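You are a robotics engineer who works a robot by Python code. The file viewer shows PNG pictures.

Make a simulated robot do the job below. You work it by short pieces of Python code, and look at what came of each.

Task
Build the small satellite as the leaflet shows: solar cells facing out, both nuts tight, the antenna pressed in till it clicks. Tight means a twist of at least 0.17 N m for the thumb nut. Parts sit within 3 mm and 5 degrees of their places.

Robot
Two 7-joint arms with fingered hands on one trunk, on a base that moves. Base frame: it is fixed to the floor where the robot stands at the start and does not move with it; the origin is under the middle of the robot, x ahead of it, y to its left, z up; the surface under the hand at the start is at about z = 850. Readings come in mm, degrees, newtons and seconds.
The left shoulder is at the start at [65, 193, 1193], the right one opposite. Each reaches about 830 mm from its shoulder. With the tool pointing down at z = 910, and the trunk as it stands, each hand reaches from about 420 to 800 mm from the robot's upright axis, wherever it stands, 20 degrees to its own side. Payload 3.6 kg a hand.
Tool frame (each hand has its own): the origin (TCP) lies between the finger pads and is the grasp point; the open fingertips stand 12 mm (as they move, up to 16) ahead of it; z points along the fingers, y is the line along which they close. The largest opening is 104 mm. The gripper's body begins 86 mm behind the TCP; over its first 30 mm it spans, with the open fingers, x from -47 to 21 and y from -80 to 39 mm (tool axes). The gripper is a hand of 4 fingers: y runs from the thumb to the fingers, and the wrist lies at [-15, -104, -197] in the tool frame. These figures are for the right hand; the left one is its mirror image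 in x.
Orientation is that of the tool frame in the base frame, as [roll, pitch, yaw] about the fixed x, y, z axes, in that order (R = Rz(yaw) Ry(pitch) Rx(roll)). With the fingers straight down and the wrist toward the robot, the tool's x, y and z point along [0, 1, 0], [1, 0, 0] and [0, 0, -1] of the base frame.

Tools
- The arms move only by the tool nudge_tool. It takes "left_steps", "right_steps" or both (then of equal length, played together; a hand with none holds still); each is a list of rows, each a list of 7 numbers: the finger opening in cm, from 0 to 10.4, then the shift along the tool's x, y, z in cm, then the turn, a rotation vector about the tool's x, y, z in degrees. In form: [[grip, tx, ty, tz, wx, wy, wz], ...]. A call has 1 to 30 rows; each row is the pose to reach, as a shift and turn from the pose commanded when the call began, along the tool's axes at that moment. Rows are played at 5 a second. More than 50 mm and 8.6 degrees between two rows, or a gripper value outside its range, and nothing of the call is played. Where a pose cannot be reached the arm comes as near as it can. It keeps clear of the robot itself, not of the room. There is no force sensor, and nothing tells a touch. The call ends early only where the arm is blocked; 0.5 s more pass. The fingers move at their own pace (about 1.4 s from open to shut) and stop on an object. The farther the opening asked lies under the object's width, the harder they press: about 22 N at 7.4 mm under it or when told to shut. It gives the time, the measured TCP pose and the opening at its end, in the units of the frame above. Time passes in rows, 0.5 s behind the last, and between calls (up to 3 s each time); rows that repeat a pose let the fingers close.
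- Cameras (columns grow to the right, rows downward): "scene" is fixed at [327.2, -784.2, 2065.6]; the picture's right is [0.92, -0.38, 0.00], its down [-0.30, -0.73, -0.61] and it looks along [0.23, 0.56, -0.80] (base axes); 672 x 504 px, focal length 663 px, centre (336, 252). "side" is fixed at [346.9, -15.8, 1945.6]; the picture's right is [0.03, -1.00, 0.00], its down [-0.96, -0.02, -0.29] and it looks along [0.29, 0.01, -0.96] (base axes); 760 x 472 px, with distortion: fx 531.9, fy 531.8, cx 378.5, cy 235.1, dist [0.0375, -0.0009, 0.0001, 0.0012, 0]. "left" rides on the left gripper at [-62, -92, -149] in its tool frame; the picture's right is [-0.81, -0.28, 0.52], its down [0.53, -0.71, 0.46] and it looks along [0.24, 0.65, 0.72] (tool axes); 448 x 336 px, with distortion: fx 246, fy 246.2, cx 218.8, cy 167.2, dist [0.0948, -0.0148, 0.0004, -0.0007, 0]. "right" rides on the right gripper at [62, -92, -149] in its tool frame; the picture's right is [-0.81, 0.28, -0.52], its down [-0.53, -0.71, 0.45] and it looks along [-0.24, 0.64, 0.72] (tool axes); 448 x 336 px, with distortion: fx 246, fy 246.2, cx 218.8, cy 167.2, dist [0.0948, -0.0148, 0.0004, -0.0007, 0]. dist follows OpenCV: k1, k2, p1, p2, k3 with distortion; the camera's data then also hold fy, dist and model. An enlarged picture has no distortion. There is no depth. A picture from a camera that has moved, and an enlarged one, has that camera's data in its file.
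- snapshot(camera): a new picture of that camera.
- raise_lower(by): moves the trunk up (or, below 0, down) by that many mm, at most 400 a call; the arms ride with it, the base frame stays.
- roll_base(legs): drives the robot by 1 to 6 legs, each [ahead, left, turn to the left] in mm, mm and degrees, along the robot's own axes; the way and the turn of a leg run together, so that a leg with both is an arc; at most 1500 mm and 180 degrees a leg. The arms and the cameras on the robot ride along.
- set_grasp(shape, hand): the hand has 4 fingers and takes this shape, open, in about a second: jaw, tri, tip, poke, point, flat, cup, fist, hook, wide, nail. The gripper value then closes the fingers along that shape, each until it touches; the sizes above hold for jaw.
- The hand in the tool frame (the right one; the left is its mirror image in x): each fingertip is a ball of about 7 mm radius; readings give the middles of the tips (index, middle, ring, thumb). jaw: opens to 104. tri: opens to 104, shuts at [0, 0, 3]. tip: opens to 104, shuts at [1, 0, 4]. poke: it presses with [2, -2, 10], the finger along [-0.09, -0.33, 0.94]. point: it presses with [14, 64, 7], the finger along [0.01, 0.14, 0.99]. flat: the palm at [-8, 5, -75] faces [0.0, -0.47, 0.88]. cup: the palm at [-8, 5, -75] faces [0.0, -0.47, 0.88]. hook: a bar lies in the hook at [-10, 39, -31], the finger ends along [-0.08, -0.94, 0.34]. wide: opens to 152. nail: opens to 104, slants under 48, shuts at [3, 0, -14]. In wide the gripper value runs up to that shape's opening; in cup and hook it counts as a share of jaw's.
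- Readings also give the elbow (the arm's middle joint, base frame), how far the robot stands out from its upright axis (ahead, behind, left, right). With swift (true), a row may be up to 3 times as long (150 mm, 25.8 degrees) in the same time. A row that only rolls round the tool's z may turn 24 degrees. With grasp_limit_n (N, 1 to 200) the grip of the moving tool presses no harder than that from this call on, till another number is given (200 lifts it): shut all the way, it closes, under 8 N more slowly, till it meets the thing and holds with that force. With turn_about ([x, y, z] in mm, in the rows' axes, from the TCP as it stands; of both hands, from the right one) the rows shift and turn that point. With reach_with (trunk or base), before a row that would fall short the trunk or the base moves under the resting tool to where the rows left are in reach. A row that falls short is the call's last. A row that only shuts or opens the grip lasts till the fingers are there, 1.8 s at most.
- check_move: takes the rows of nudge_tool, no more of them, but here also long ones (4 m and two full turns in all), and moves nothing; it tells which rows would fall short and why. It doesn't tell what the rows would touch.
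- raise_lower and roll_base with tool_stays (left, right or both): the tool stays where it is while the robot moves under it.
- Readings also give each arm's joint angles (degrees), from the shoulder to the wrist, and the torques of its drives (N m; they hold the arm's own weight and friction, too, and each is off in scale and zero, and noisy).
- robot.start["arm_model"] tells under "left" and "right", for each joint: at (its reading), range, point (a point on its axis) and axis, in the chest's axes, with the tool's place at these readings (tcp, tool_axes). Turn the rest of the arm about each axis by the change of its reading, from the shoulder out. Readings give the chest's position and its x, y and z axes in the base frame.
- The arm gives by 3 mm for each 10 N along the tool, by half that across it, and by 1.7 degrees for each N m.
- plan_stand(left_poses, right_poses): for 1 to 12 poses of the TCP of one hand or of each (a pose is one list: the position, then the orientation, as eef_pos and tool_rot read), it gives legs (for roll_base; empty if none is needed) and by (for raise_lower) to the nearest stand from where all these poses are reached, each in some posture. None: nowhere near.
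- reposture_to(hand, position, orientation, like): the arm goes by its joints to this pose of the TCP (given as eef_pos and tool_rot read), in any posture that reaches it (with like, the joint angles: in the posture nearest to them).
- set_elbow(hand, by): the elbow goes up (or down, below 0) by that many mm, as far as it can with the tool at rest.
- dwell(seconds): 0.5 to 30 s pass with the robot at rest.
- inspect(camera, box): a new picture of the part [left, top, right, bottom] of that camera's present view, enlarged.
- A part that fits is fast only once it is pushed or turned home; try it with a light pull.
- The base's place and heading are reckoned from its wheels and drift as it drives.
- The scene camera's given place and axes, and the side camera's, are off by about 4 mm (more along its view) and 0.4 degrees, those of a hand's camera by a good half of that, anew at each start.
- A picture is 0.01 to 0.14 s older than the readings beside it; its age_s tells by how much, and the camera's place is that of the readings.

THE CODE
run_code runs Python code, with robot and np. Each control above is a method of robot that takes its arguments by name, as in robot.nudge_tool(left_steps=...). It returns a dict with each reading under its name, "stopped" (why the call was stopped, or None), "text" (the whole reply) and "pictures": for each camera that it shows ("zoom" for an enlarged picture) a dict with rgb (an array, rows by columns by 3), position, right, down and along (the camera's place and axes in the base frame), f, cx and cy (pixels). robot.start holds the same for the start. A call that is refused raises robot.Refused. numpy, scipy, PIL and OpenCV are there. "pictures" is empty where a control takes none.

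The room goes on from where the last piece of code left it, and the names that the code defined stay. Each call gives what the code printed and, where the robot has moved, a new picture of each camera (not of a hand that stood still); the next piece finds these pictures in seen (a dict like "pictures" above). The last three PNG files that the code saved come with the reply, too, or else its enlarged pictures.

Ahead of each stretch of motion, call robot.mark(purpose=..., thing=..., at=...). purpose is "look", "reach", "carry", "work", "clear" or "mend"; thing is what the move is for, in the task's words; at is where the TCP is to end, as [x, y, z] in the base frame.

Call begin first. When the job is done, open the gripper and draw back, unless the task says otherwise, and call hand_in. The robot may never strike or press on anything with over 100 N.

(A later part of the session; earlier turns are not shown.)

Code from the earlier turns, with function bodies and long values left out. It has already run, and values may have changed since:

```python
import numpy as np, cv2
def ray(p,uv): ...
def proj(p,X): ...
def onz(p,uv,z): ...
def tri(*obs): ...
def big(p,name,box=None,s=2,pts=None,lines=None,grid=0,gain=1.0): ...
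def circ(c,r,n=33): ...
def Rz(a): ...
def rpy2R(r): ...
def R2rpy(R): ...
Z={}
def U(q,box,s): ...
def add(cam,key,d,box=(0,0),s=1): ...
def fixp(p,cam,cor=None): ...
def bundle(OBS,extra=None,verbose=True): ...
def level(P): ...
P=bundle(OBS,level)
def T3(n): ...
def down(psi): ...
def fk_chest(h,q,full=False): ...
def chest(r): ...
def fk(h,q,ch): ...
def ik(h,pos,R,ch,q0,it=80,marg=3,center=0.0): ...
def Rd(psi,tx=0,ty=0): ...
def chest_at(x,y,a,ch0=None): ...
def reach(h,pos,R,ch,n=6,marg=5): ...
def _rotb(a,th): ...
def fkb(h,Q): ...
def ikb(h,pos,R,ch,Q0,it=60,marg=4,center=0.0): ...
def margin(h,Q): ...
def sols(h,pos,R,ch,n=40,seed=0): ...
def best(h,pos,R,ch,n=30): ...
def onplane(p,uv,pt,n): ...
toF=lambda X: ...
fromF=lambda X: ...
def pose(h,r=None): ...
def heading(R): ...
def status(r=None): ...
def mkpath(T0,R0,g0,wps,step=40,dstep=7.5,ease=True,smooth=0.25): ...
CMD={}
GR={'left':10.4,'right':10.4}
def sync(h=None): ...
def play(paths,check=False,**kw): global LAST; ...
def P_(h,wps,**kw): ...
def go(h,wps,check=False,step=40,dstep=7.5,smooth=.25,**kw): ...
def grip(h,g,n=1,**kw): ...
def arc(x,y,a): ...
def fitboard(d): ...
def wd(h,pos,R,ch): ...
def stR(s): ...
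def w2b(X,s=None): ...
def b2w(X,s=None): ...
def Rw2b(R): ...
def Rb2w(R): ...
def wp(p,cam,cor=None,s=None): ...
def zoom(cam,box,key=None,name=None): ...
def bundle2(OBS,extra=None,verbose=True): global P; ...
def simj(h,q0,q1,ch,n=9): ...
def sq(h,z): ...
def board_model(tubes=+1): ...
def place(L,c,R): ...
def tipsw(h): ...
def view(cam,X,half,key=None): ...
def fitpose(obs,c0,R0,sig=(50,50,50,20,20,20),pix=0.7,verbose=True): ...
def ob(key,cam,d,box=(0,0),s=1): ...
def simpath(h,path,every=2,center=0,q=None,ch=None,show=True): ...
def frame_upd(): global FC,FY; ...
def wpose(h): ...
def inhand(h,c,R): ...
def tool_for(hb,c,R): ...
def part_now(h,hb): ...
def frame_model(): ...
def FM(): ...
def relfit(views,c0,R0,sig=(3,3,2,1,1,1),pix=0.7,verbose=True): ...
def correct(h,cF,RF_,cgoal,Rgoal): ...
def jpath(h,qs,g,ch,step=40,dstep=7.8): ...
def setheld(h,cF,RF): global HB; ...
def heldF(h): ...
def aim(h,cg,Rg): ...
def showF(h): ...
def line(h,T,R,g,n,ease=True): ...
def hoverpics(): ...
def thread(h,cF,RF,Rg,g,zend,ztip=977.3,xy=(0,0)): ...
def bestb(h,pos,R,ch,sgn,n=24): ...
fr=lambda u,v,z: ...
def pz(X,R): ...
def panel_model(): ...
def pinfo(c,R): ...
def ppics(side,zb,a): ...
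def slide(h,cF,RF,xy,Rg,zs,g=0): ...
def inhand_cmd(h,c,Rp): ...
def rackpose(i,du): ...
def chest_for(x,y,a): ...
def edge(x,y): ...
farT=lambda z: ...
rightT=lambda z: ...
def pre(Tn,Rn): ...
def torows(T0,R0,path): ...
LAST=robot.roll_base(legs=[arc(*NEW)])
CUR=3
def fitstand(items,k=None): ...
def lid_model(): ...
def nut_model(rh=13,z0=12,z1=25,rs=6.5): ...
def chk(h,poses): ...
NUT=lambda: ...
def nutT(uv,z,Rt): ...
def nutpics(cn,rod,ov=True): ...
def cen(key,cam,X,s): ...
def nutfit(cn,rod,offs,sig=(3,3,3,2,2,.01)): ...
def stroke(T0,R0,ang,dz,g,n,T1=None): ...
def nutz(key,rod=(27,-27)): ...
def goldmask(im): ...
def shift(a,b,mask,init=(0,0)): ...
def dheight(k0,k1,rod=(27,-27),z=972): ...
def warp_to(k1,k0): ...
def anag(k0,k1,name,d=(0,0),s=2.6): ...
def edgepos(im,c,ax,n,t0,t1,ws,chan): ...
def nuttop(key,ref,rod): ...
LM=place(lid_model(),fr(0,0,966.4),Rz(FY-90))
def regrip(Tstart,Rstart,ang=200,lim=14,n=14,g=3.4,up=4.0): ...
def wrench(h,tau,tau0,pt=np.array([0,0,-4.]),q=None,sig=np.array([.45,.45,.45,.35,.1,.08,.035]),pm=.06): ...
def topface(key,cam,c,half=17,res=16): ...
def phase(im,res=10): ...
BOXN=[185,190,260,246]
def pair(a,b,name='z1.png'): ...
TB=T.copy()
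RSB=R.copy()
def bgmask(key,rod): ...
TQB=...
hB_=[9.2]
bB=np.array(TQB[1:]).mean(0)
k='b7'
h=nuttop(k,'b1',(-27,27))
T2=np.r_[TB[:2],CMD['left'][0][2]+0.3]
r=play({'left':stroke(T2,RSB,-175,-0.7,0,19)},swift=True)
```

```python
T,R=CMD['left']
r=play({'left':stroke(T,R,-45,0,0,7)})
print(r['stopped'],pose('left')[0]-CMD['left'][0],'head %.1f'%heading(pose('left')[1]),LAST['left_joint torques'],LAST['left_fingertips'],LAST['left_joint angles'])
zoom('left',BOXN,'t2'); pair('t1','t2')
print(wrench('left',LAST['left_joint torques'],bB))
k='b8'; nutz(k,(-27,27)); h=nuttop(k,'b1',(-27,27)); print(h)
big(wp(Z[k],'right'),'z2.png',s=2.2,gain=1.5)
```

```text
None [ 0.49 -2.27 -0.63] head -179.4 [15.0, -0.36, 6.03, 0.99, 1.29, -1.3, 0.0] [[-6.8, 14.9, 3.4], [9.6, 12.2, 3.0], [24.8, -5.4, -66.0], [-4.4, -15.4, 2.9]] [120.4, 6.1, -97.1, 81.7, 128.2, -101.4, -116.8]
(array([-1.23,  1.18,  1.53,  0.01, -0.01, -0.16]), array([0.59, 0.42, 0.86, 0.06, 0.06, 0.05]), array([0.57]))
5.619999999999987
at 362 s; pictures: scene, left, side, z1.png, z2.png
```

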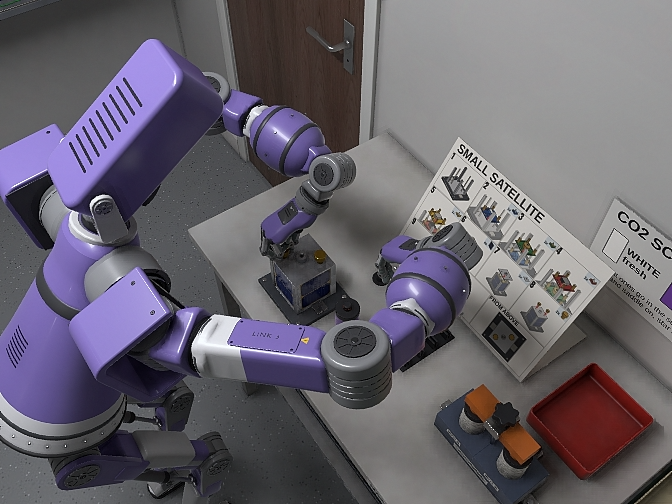

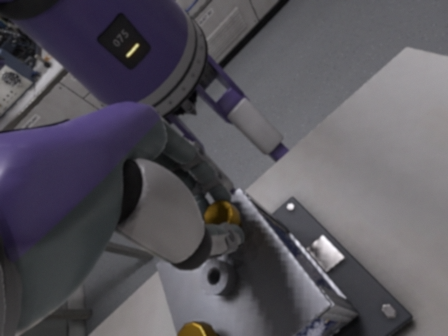

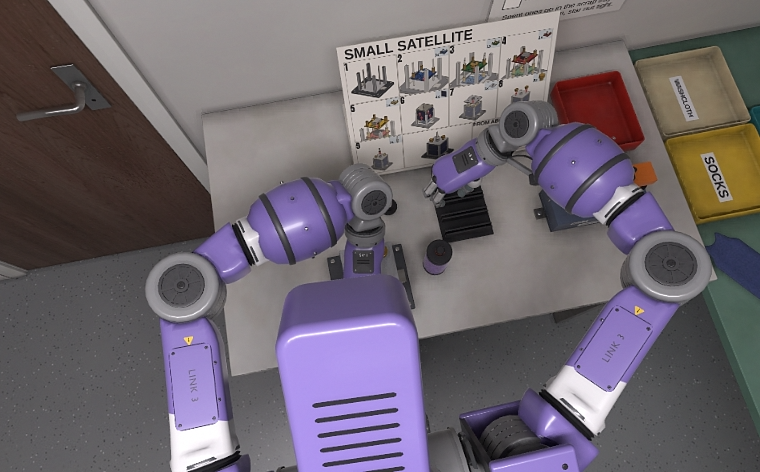

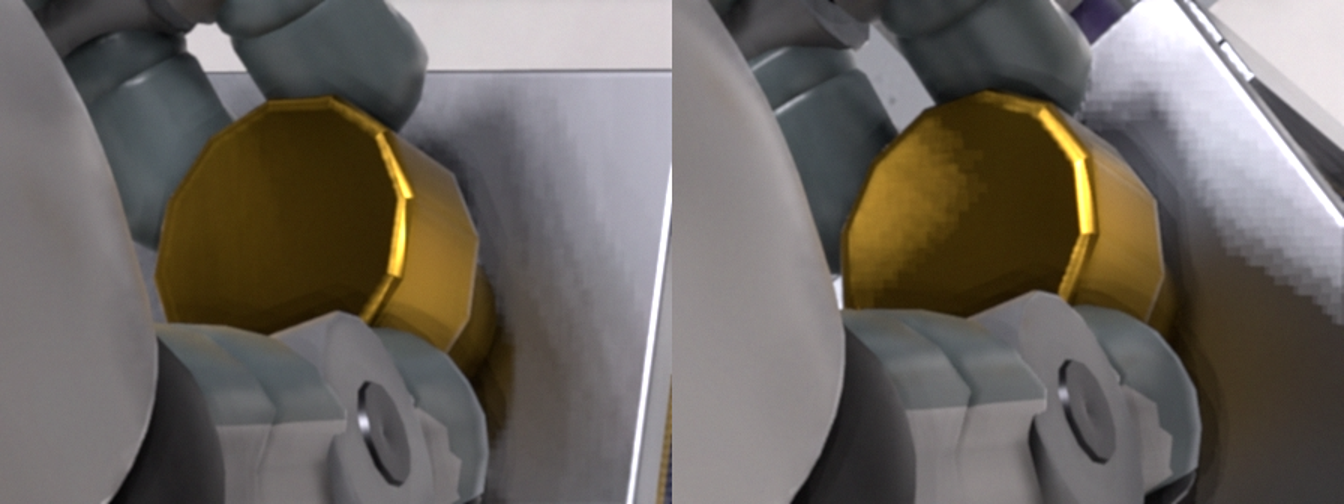

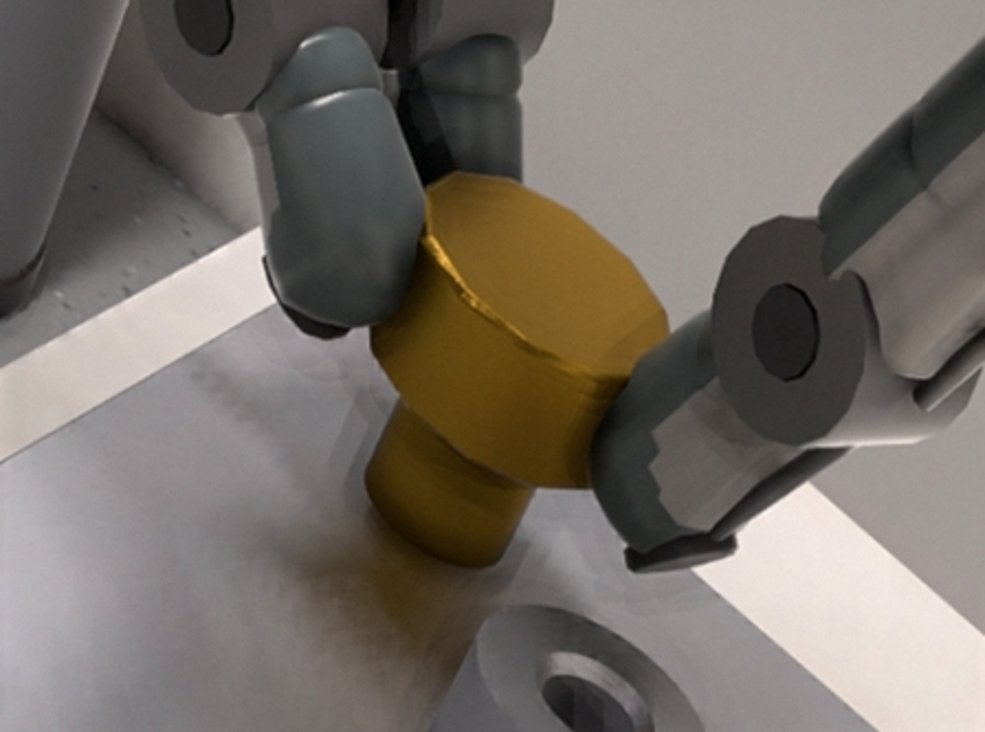

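```python
T,R=CMD['left']
pth=stroke(T,R,-24,0,0,5)
r=play({'left':pth},check=True)
if 'every row is in reach' in r['text']:
    r=play({'left':pth})
    print(r['stopped'],pose('left')[0]-CMD['left'][0],'head %.1f'%heading(pose('left')[1]),LAST['left_joint torques'],LAST['left_fingertips'],LAST['left_joint angles'])
    zoom('left',BOXN,'t3'); pair('t2','t3')
    print(wrench('left',LAST['left_joint torques'],bB))
```

```text
5 rows: every row is in reach
left fingertips at the last pose, as now bent (base frame): [[527.0, 41.0, 988.0], [523.0, 24.0, 989.0], [532.0, 3.0, 1058.0], [554.0, 26.0, 990.0]]
None [ 0.59 -2.57 -0.33] head 156.8 [14.74, 1.3, 5.45, 0.2, 0.52, -1.49, -0.26] [[-9.2, 15.6, 4.1], [9.6, 12.2, 3.0], [24.8, -5.4, -66.0], [-3.9, -16.2, 3.1]] [123.8, 0.4, -100.6, 81.2, 124.7, -107.9, -135.9]
(array([ 1.54,  3.18, -0.04, -0.04,  0.02, -0.5 ]), array([0.58, 0.47, 0.89, 0.06, 0.06, 0.05]), array([4.97]))
at 364 s; pictures: scene, left, side, z1.png
```

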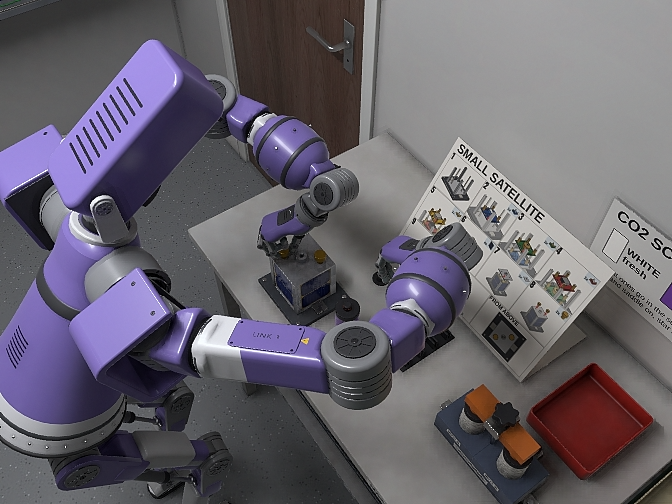

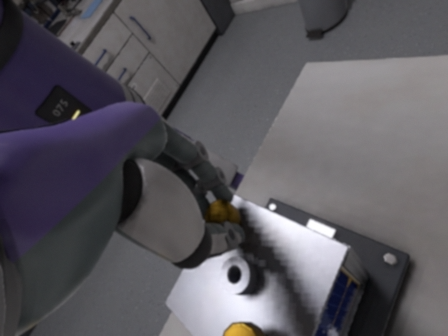

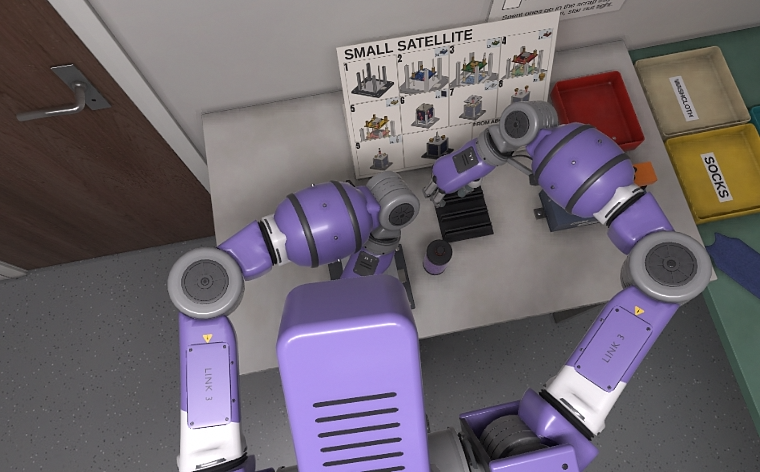

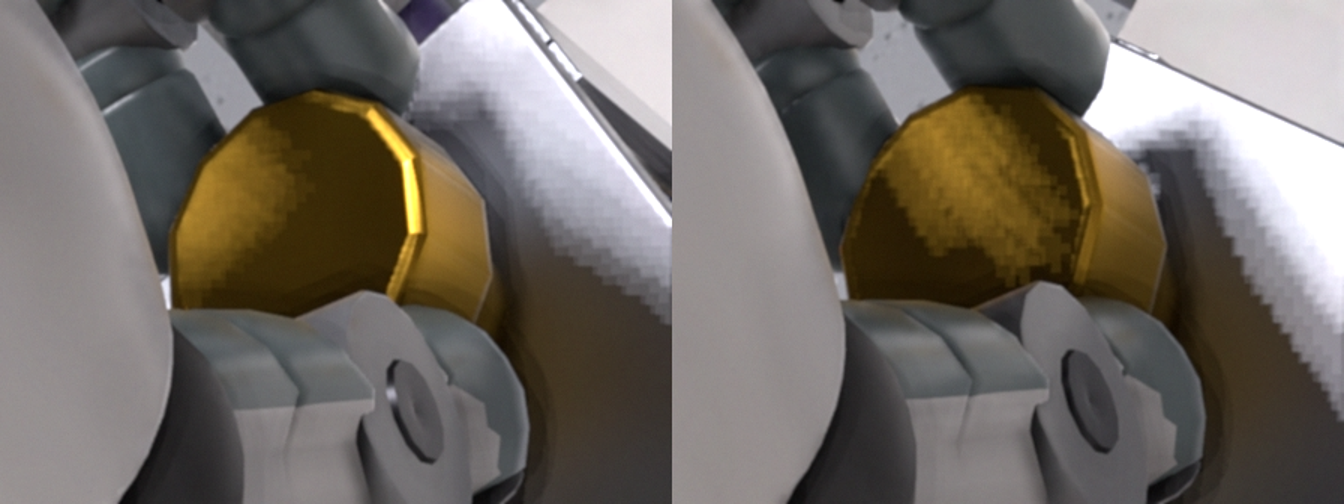

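```python
a0=np.r_[P['ant'][:2],850.3]
def ANT(zb=13,zs=37,zt=77.5,rb=7.5): return [circ([0,0,zb],rb),circ([0,0,zs],rb),circ([0,0,zs],4.6),circ([0,0,zt],2)]
view('side',a0+[0,0,38],55,'a'); big(wp(Z['a'],'side'),'z1.png',s=1.6,grid=50,gain=1.1,lines=place(ANT(),a0,np.eye(3)))
view('scene',a0+[0,0,38],70,'b'); big(wp(Z['b'],'scene'),'z2.png',s=1.6,grid=50,gain=1.1,lines=place(ANT(),a0,np.eye(3)))
view('right',fr(0,0,985),60,'d')
lp=wp(robot.snapshot(camera='right')['pictures']['right']|{'stand':CUR},'right')
zoom('side',[365,115,410,165],'leaf9'); big(Z['leaf9'],'z3.png',s=1.6)
```

```text
at 364 s; pictures: z1.png, z2.png, z3.png
```

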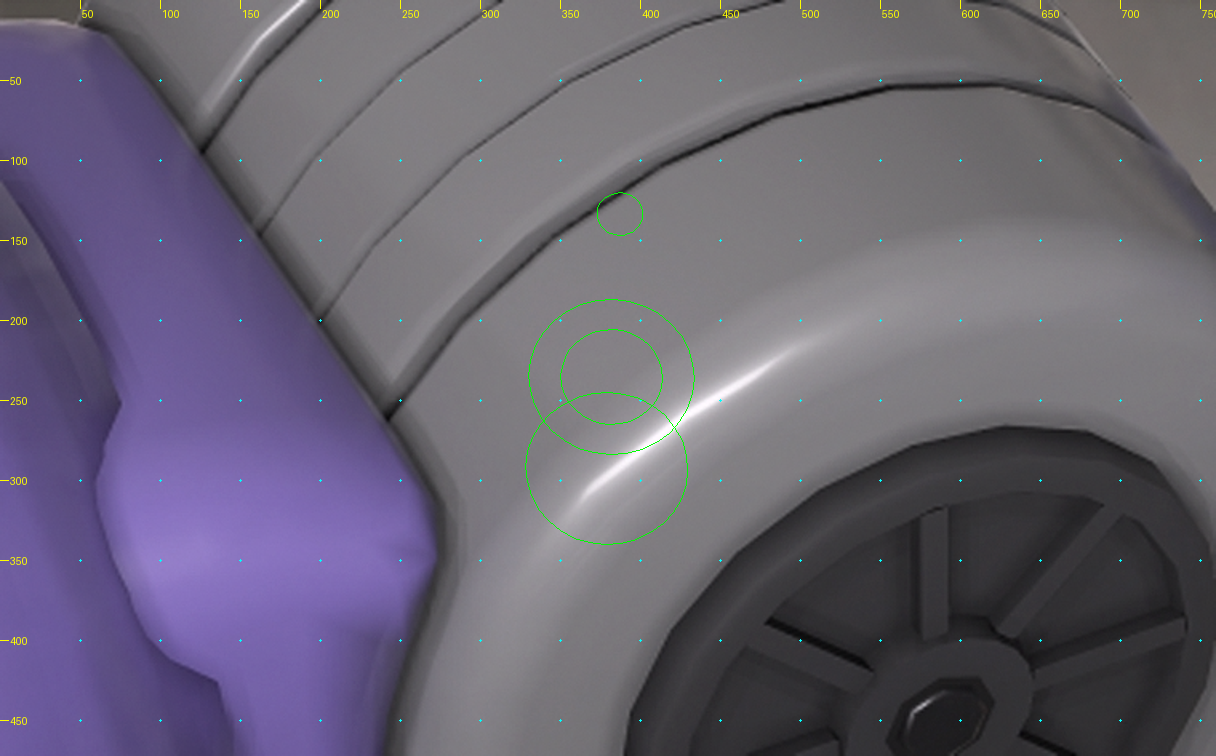

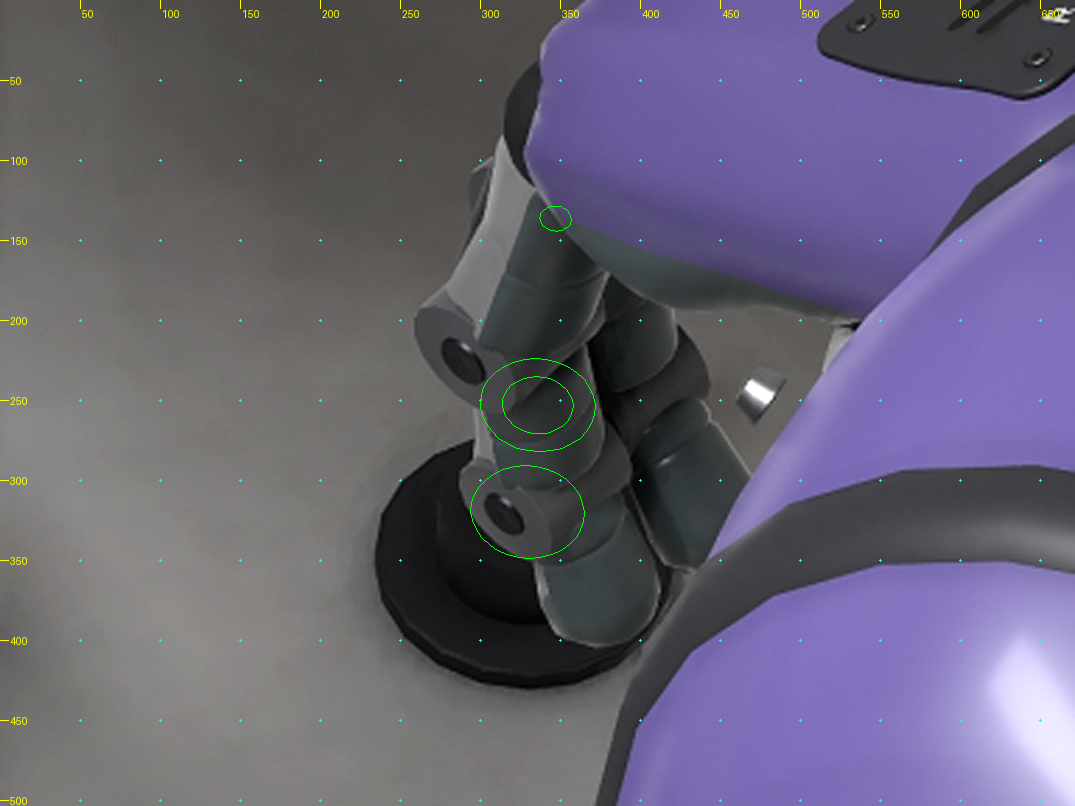

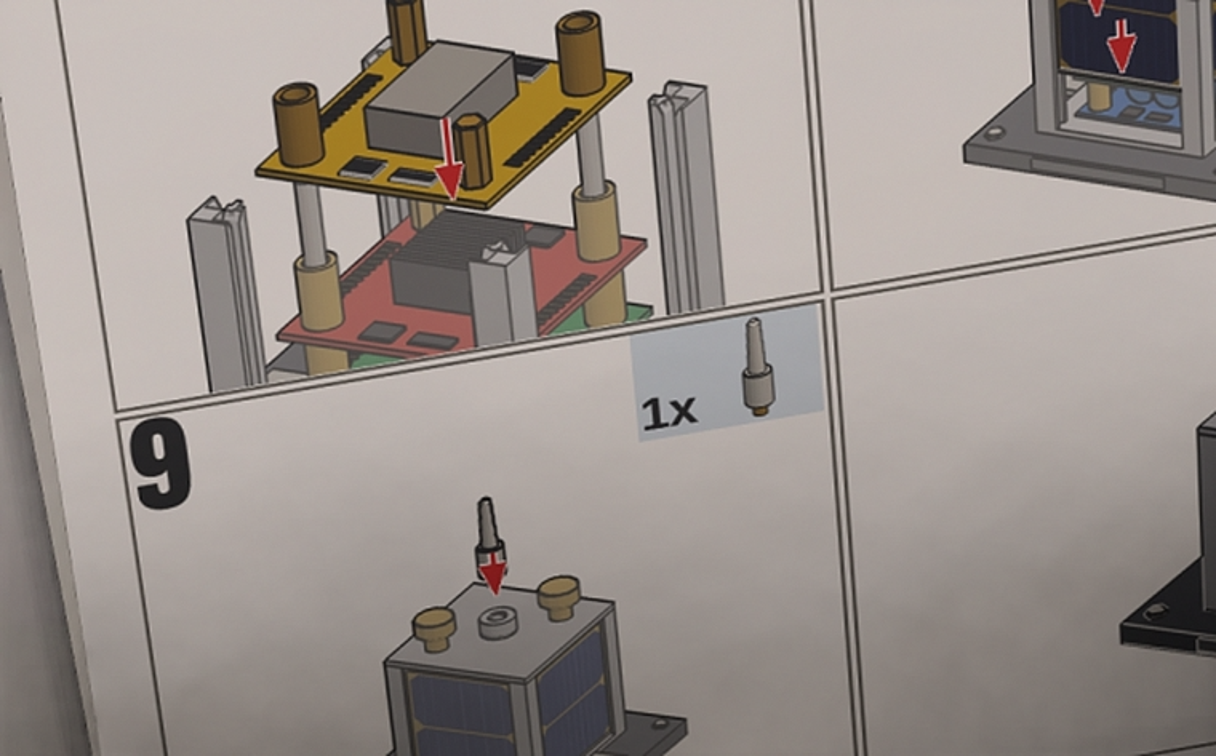

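```python
T,R=CMD['left']
parkL=np.array([575,170,1015.]); RparkL=Rd(-78)
g0=GR['left']; GR['left']=3.4
pl=P_('left',[(T+[0,0,22],R,3.6,16),(np.array([553,85,1020.]),Rd(-150),4),(parkL,RparkL,4.5)],dstep=8.2); GR['left']=g0
Ra=Rw2b(Rd(105)); hovA=w2b(a0+[0,0,98])-Ra[:,1]*1.5
pr=P_('right',[(hovA+[-5,-15,22],Ra,2.8,22),(hovA,Ra,2.8,14)])
pr=[(*CMD['right'],GR['right'])]*(len(pl)-len(pr))+pr
r=play({'left':pl,'right':pr},check=True)
if 'every row is in reach' in r['text']:
    robot.mark(purpose="clear", thing="thumb nut", at=list(map(float,parkL)))
    grip('left',3.4)
    robot.mark(purpose="reach", thing="antenna", at=list(map(float,hovA-[0,0,68])))
    play({'left':pl,'right':pr}); status()
    tw=tipsw('right'); print((tw-a0)@Rd(105))
    LA=place(ANT(),a0,np.eye(3))
    view('right',a0+[0,0,45],65,'d'); big(wp(Z['d'],'right'),'z1.png',s=2.6,grid=50,gain=1.1,lines=LA,pts=tw)
    view('side',a0+[0,0,45],60,'a'); big(wp(Z['a'],'side'),'z2.png',s=1.5,grid=50,gain=1.1,lines=LA,pts=tw)
    view('left',fr(0,0,985),75,'c'); big(wp(Z['c'],'left'),'z3.png',s=2.6,grid=50,gain=1.2,lines=place(NUT(),fr(27,-27,969.4),np.eye(3))+place(NUT(),fr(-27,27,969.4),np.eye(3))+LM)
```

```text
18 rows: every row is in reach
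left fingertips at the last pose, as now bent (base frame): [[568.0, 153.0, 1011.0], [586.0, 160.0, 1012.0], [597.0, 180.0, 1081.0], [566.0, 184.0, 1012.0]]
right fingertips at the last pose, as now bent (base frame): [[730.0, -9.0, 944.0], [746.0, -4.0, 944.0], [769.0, -27.0, 1003.0], [749.0, -48.0, 945.0]]
t 369.5 stopped None base [157.5, -31.6, 14.1] chest [204.8, -19.5, 1200.9]
left [ 574.   170.  1012.8] head -78.2 zaxis [  0.   -0.  -57.3] w 42.7 q [136.9, 49.4, -113.4, 107.3, 128.8, -51.9, -50.1]
right [743.9 -26.7 948.2] head 105.2 zaxis [ -0.03   0.1  -57.3 ] w 28.7 q [124.2, 36.9, -114.2, 70.7, -39.6, 59.8, 104.2]
[[   7.93   18.15  -95.02]
 [  -7.27   17.89  -94.52]
 [ -24.61   -9.5  -153.26]
 [   0.23  -24.93  -95.32]]
at 370 s; pictures: scene, right, left, side, z1.png, z2.png, z3.png
```

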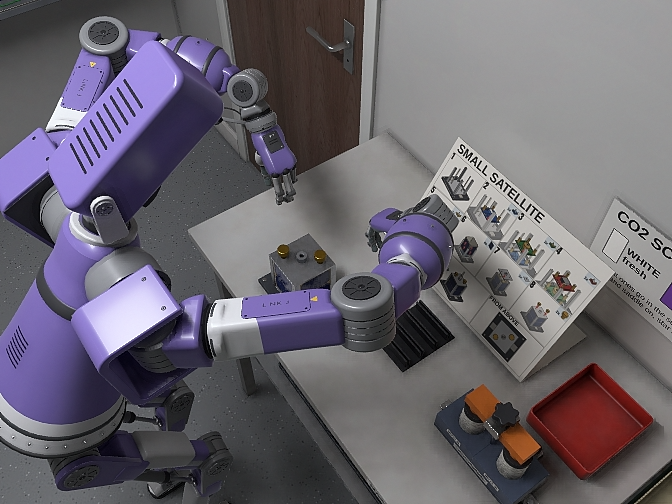

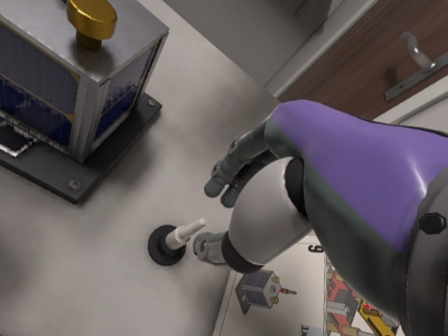

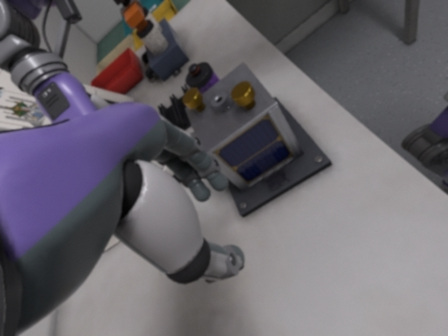

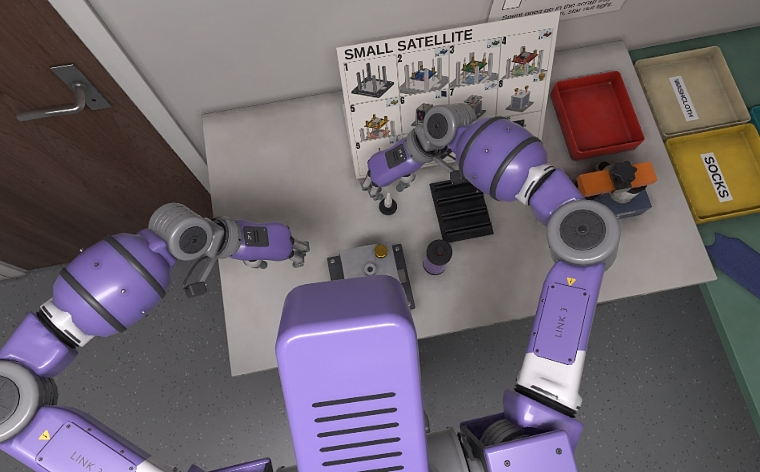

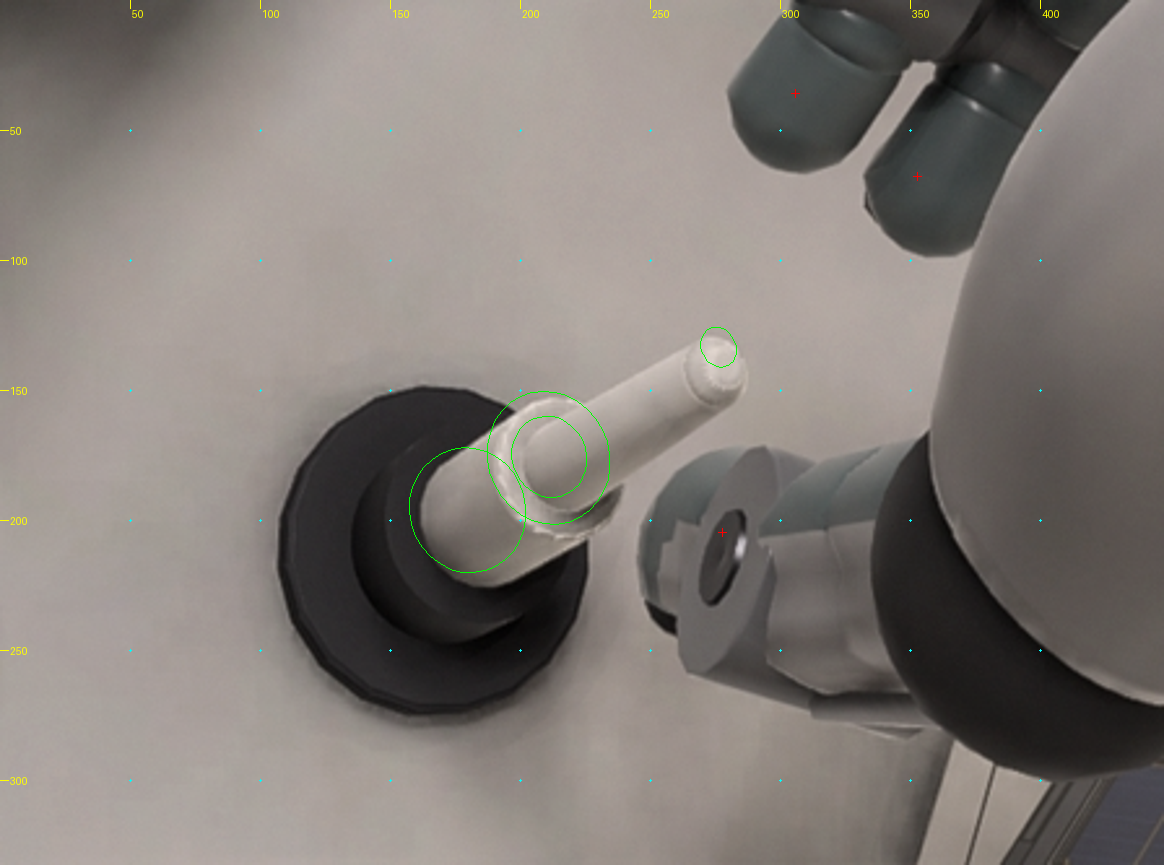

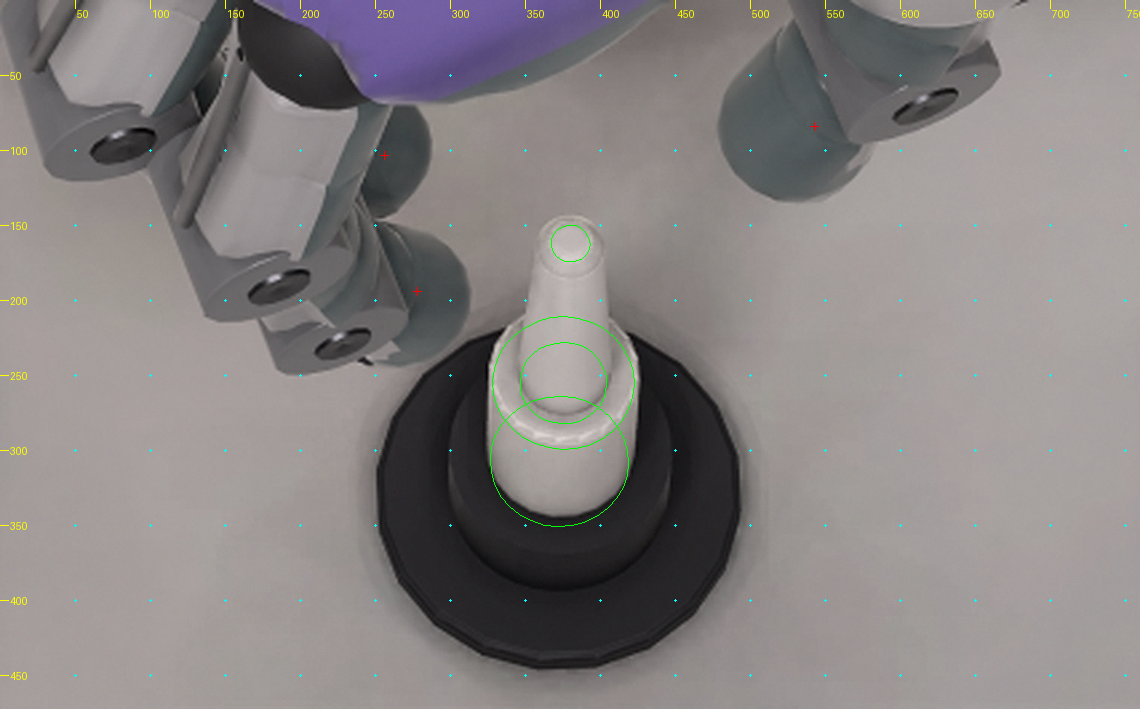

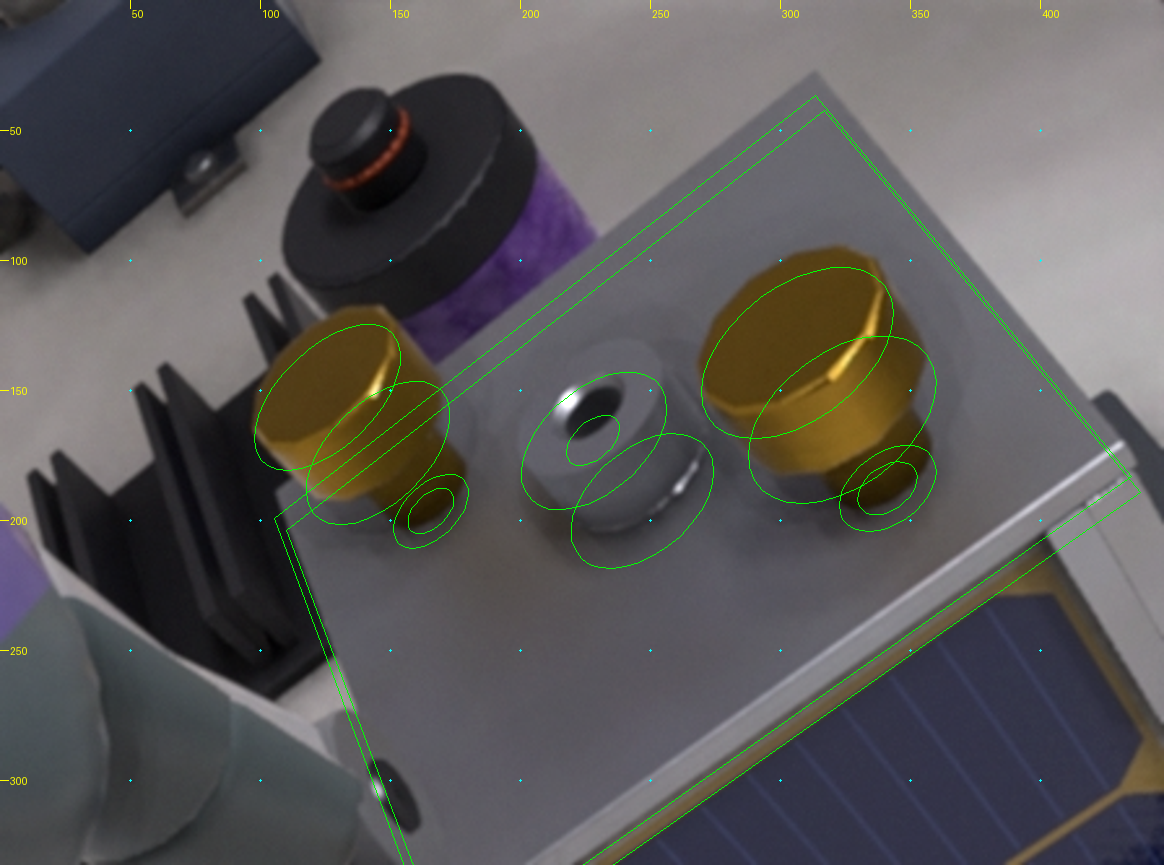

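```python
T,R=CMD['right']
Tg=T-[0,0,61.7]
go('right',[(Tg+[0,0,14],R,2.8,22),(Tg,R,2.6,9)])
grip('right',0,grasp_limit_n=20); status(); print(LAST['right_fingertips'],CMD['right'][0])
def ANT(zb=17.5,zs=39.5,zt=77.5,rb=8): return [circ([0,0,zb],rb),circ([0,0,zs],rb),circ([0,0,zs],4.8),circ([0,0,zt],2)]
LA=place(ANT(),a0,np.eye(3)); tw=tipsw('right')
view('right',a0+[0,0,45],60,'d'); big(wp(Z['d'],'right'),'z1.png',s=2.4,grid=50,gain=1.1,lines=LA,pts=tw)
view('side',a0+[0,0,45],60,'a'); big(wp(Z['a'],'side'),'z2.png',s=1.4,grid=50,gain=1.1,lines=LA,pts=tw)
```

```text
t 372.2 stopped None base [157.5, -31.6, 14.1] chest [204.8, -19.5, 1200.9]
left [ 574.   169.9 1012.7] head -78.3 zaxis [ -0.02   0.1  -57.3 ] w 42.7 q [136.8, 49.4, -113.4, 107.2, 128.8, -52.0, -50.2]
right [742.9 -27.1 886.5] head 105.2 zaxis [ -0.03   0.1  -57.3 ] w 10.5 q [116.7, 35.2, -113.8, 67.0, -40.2, 56.0, 99.5]
[[9.6, 10.8, 3.8], [-9.0, 9.1, 3.3], [-25.1, -6.7, -57.2], [0.6, -11.2, 2.5]] [743.88 -25.53 886.23]
at 372 s; pictures: scene, right, side, z1.png, z2.png
```

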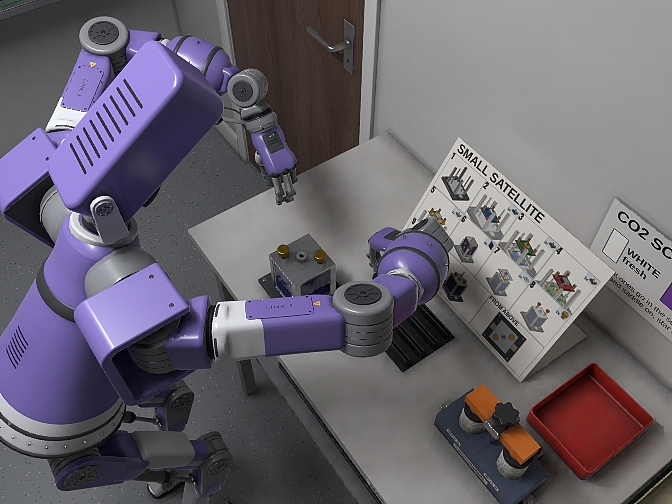

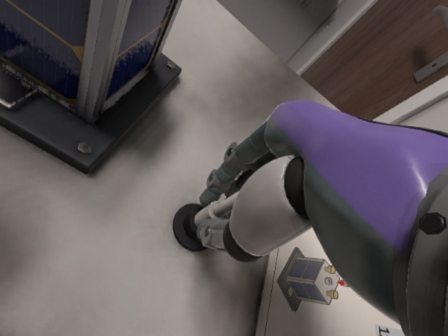

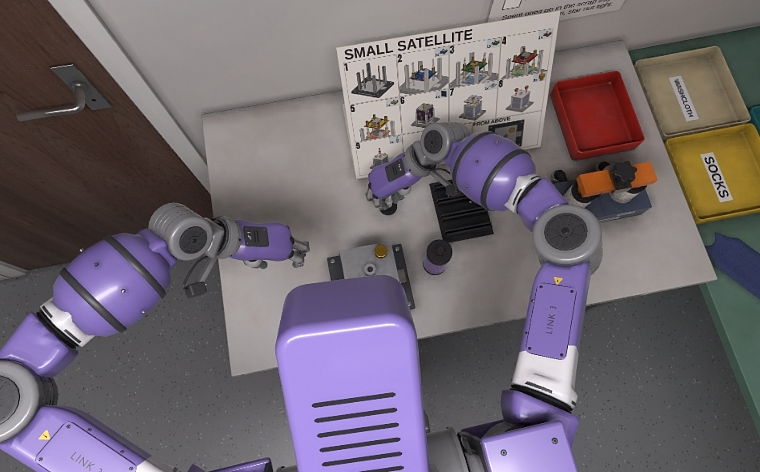

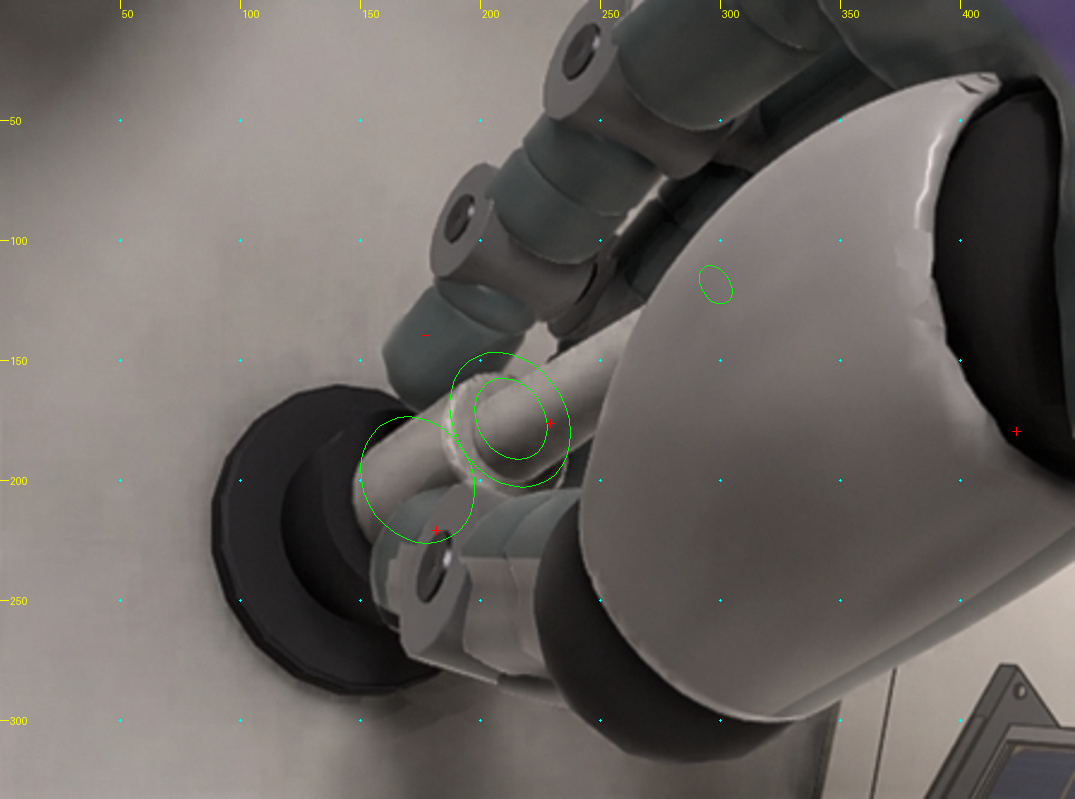

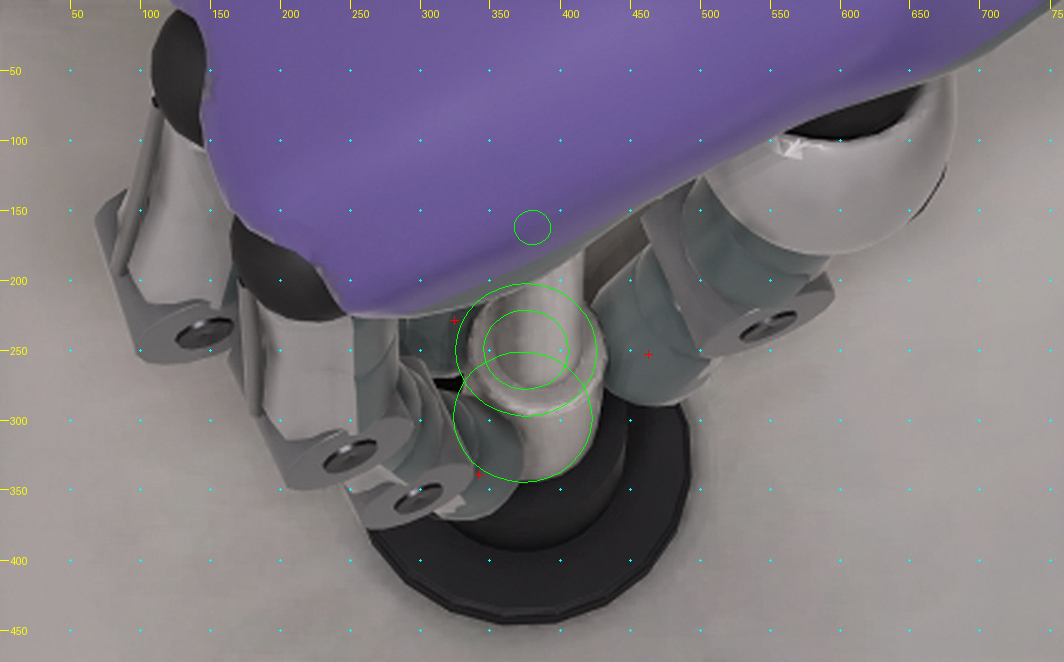

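```python
T,R=CMD['right']
robot.mark(purpose="carry", thing="antenna", at=list(map(float,w2b(fr(0,0,1000.5)))))
go('right',[(T+[0,0,14],R,0,7),(T+[0,0,45],R,0,18)]); status(); print(LAST['right_fingertips'],CMD['right'][0])
a1=a0+[0,0,45]
def ANT(zb=17.5,zs=39.5,zt=77.5,rb=8,zp=7.5): return [circ([0,0,zb],rb),circ([0,0,zs],rb),circ([0,0,zs],4.8),circ([0,0,zt],2),circ([0,0,zp],3.8)]
LA=place(ANT(),a1,np.eye(3))
view('right',a1+[0,0,25],60,'d'); big(wp(Z['d'],'right'),'z1.png',s=2.4,grid=50,gain=1.1,lines=LA)
view('side',a0+[0,0,45],60,'a'); big(wp(Z['a'],'side'),'z2.png',s=1.4,grid=50,gain=1.1,lines=LA)
view('left',a1+[0,0,25],60,'c'); big(wp(Z['c'],'left'),'z3.png',s=2.2,grid=50,gain=1.2,lines=LA)
```

```text
t 373.7 stopped None base [157.5, -31.6, 14.1] chest [204.8, -18.9, 1204.1]
left [ 574.1  169.8 1012.5] head -78.3 zaxis [ -0.02   0.1  -57.3 ] w 42.7 q [136.1, 49.2, -113.7, 107.0, 128.7, -51.6, -50.5]
right [742.7 -27.5 930.3] head 105.1 zaxis [ -0.03   0.1  -57.3 ] w 8.9 q [121.7, 36.3, -114.8, 69.6, -39.3, 58.3, 102.5]
[[8.6, 11.7, 3.8], [-9.5, 9.1, 4.2], [-24.1, -4.1, -65.9], [-0.2, -11.8, 2.1]] [743.88 -25.53 931.23]
at 374 s; pictures: scene, right, side, z1.png, z2.png, z3.png
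```

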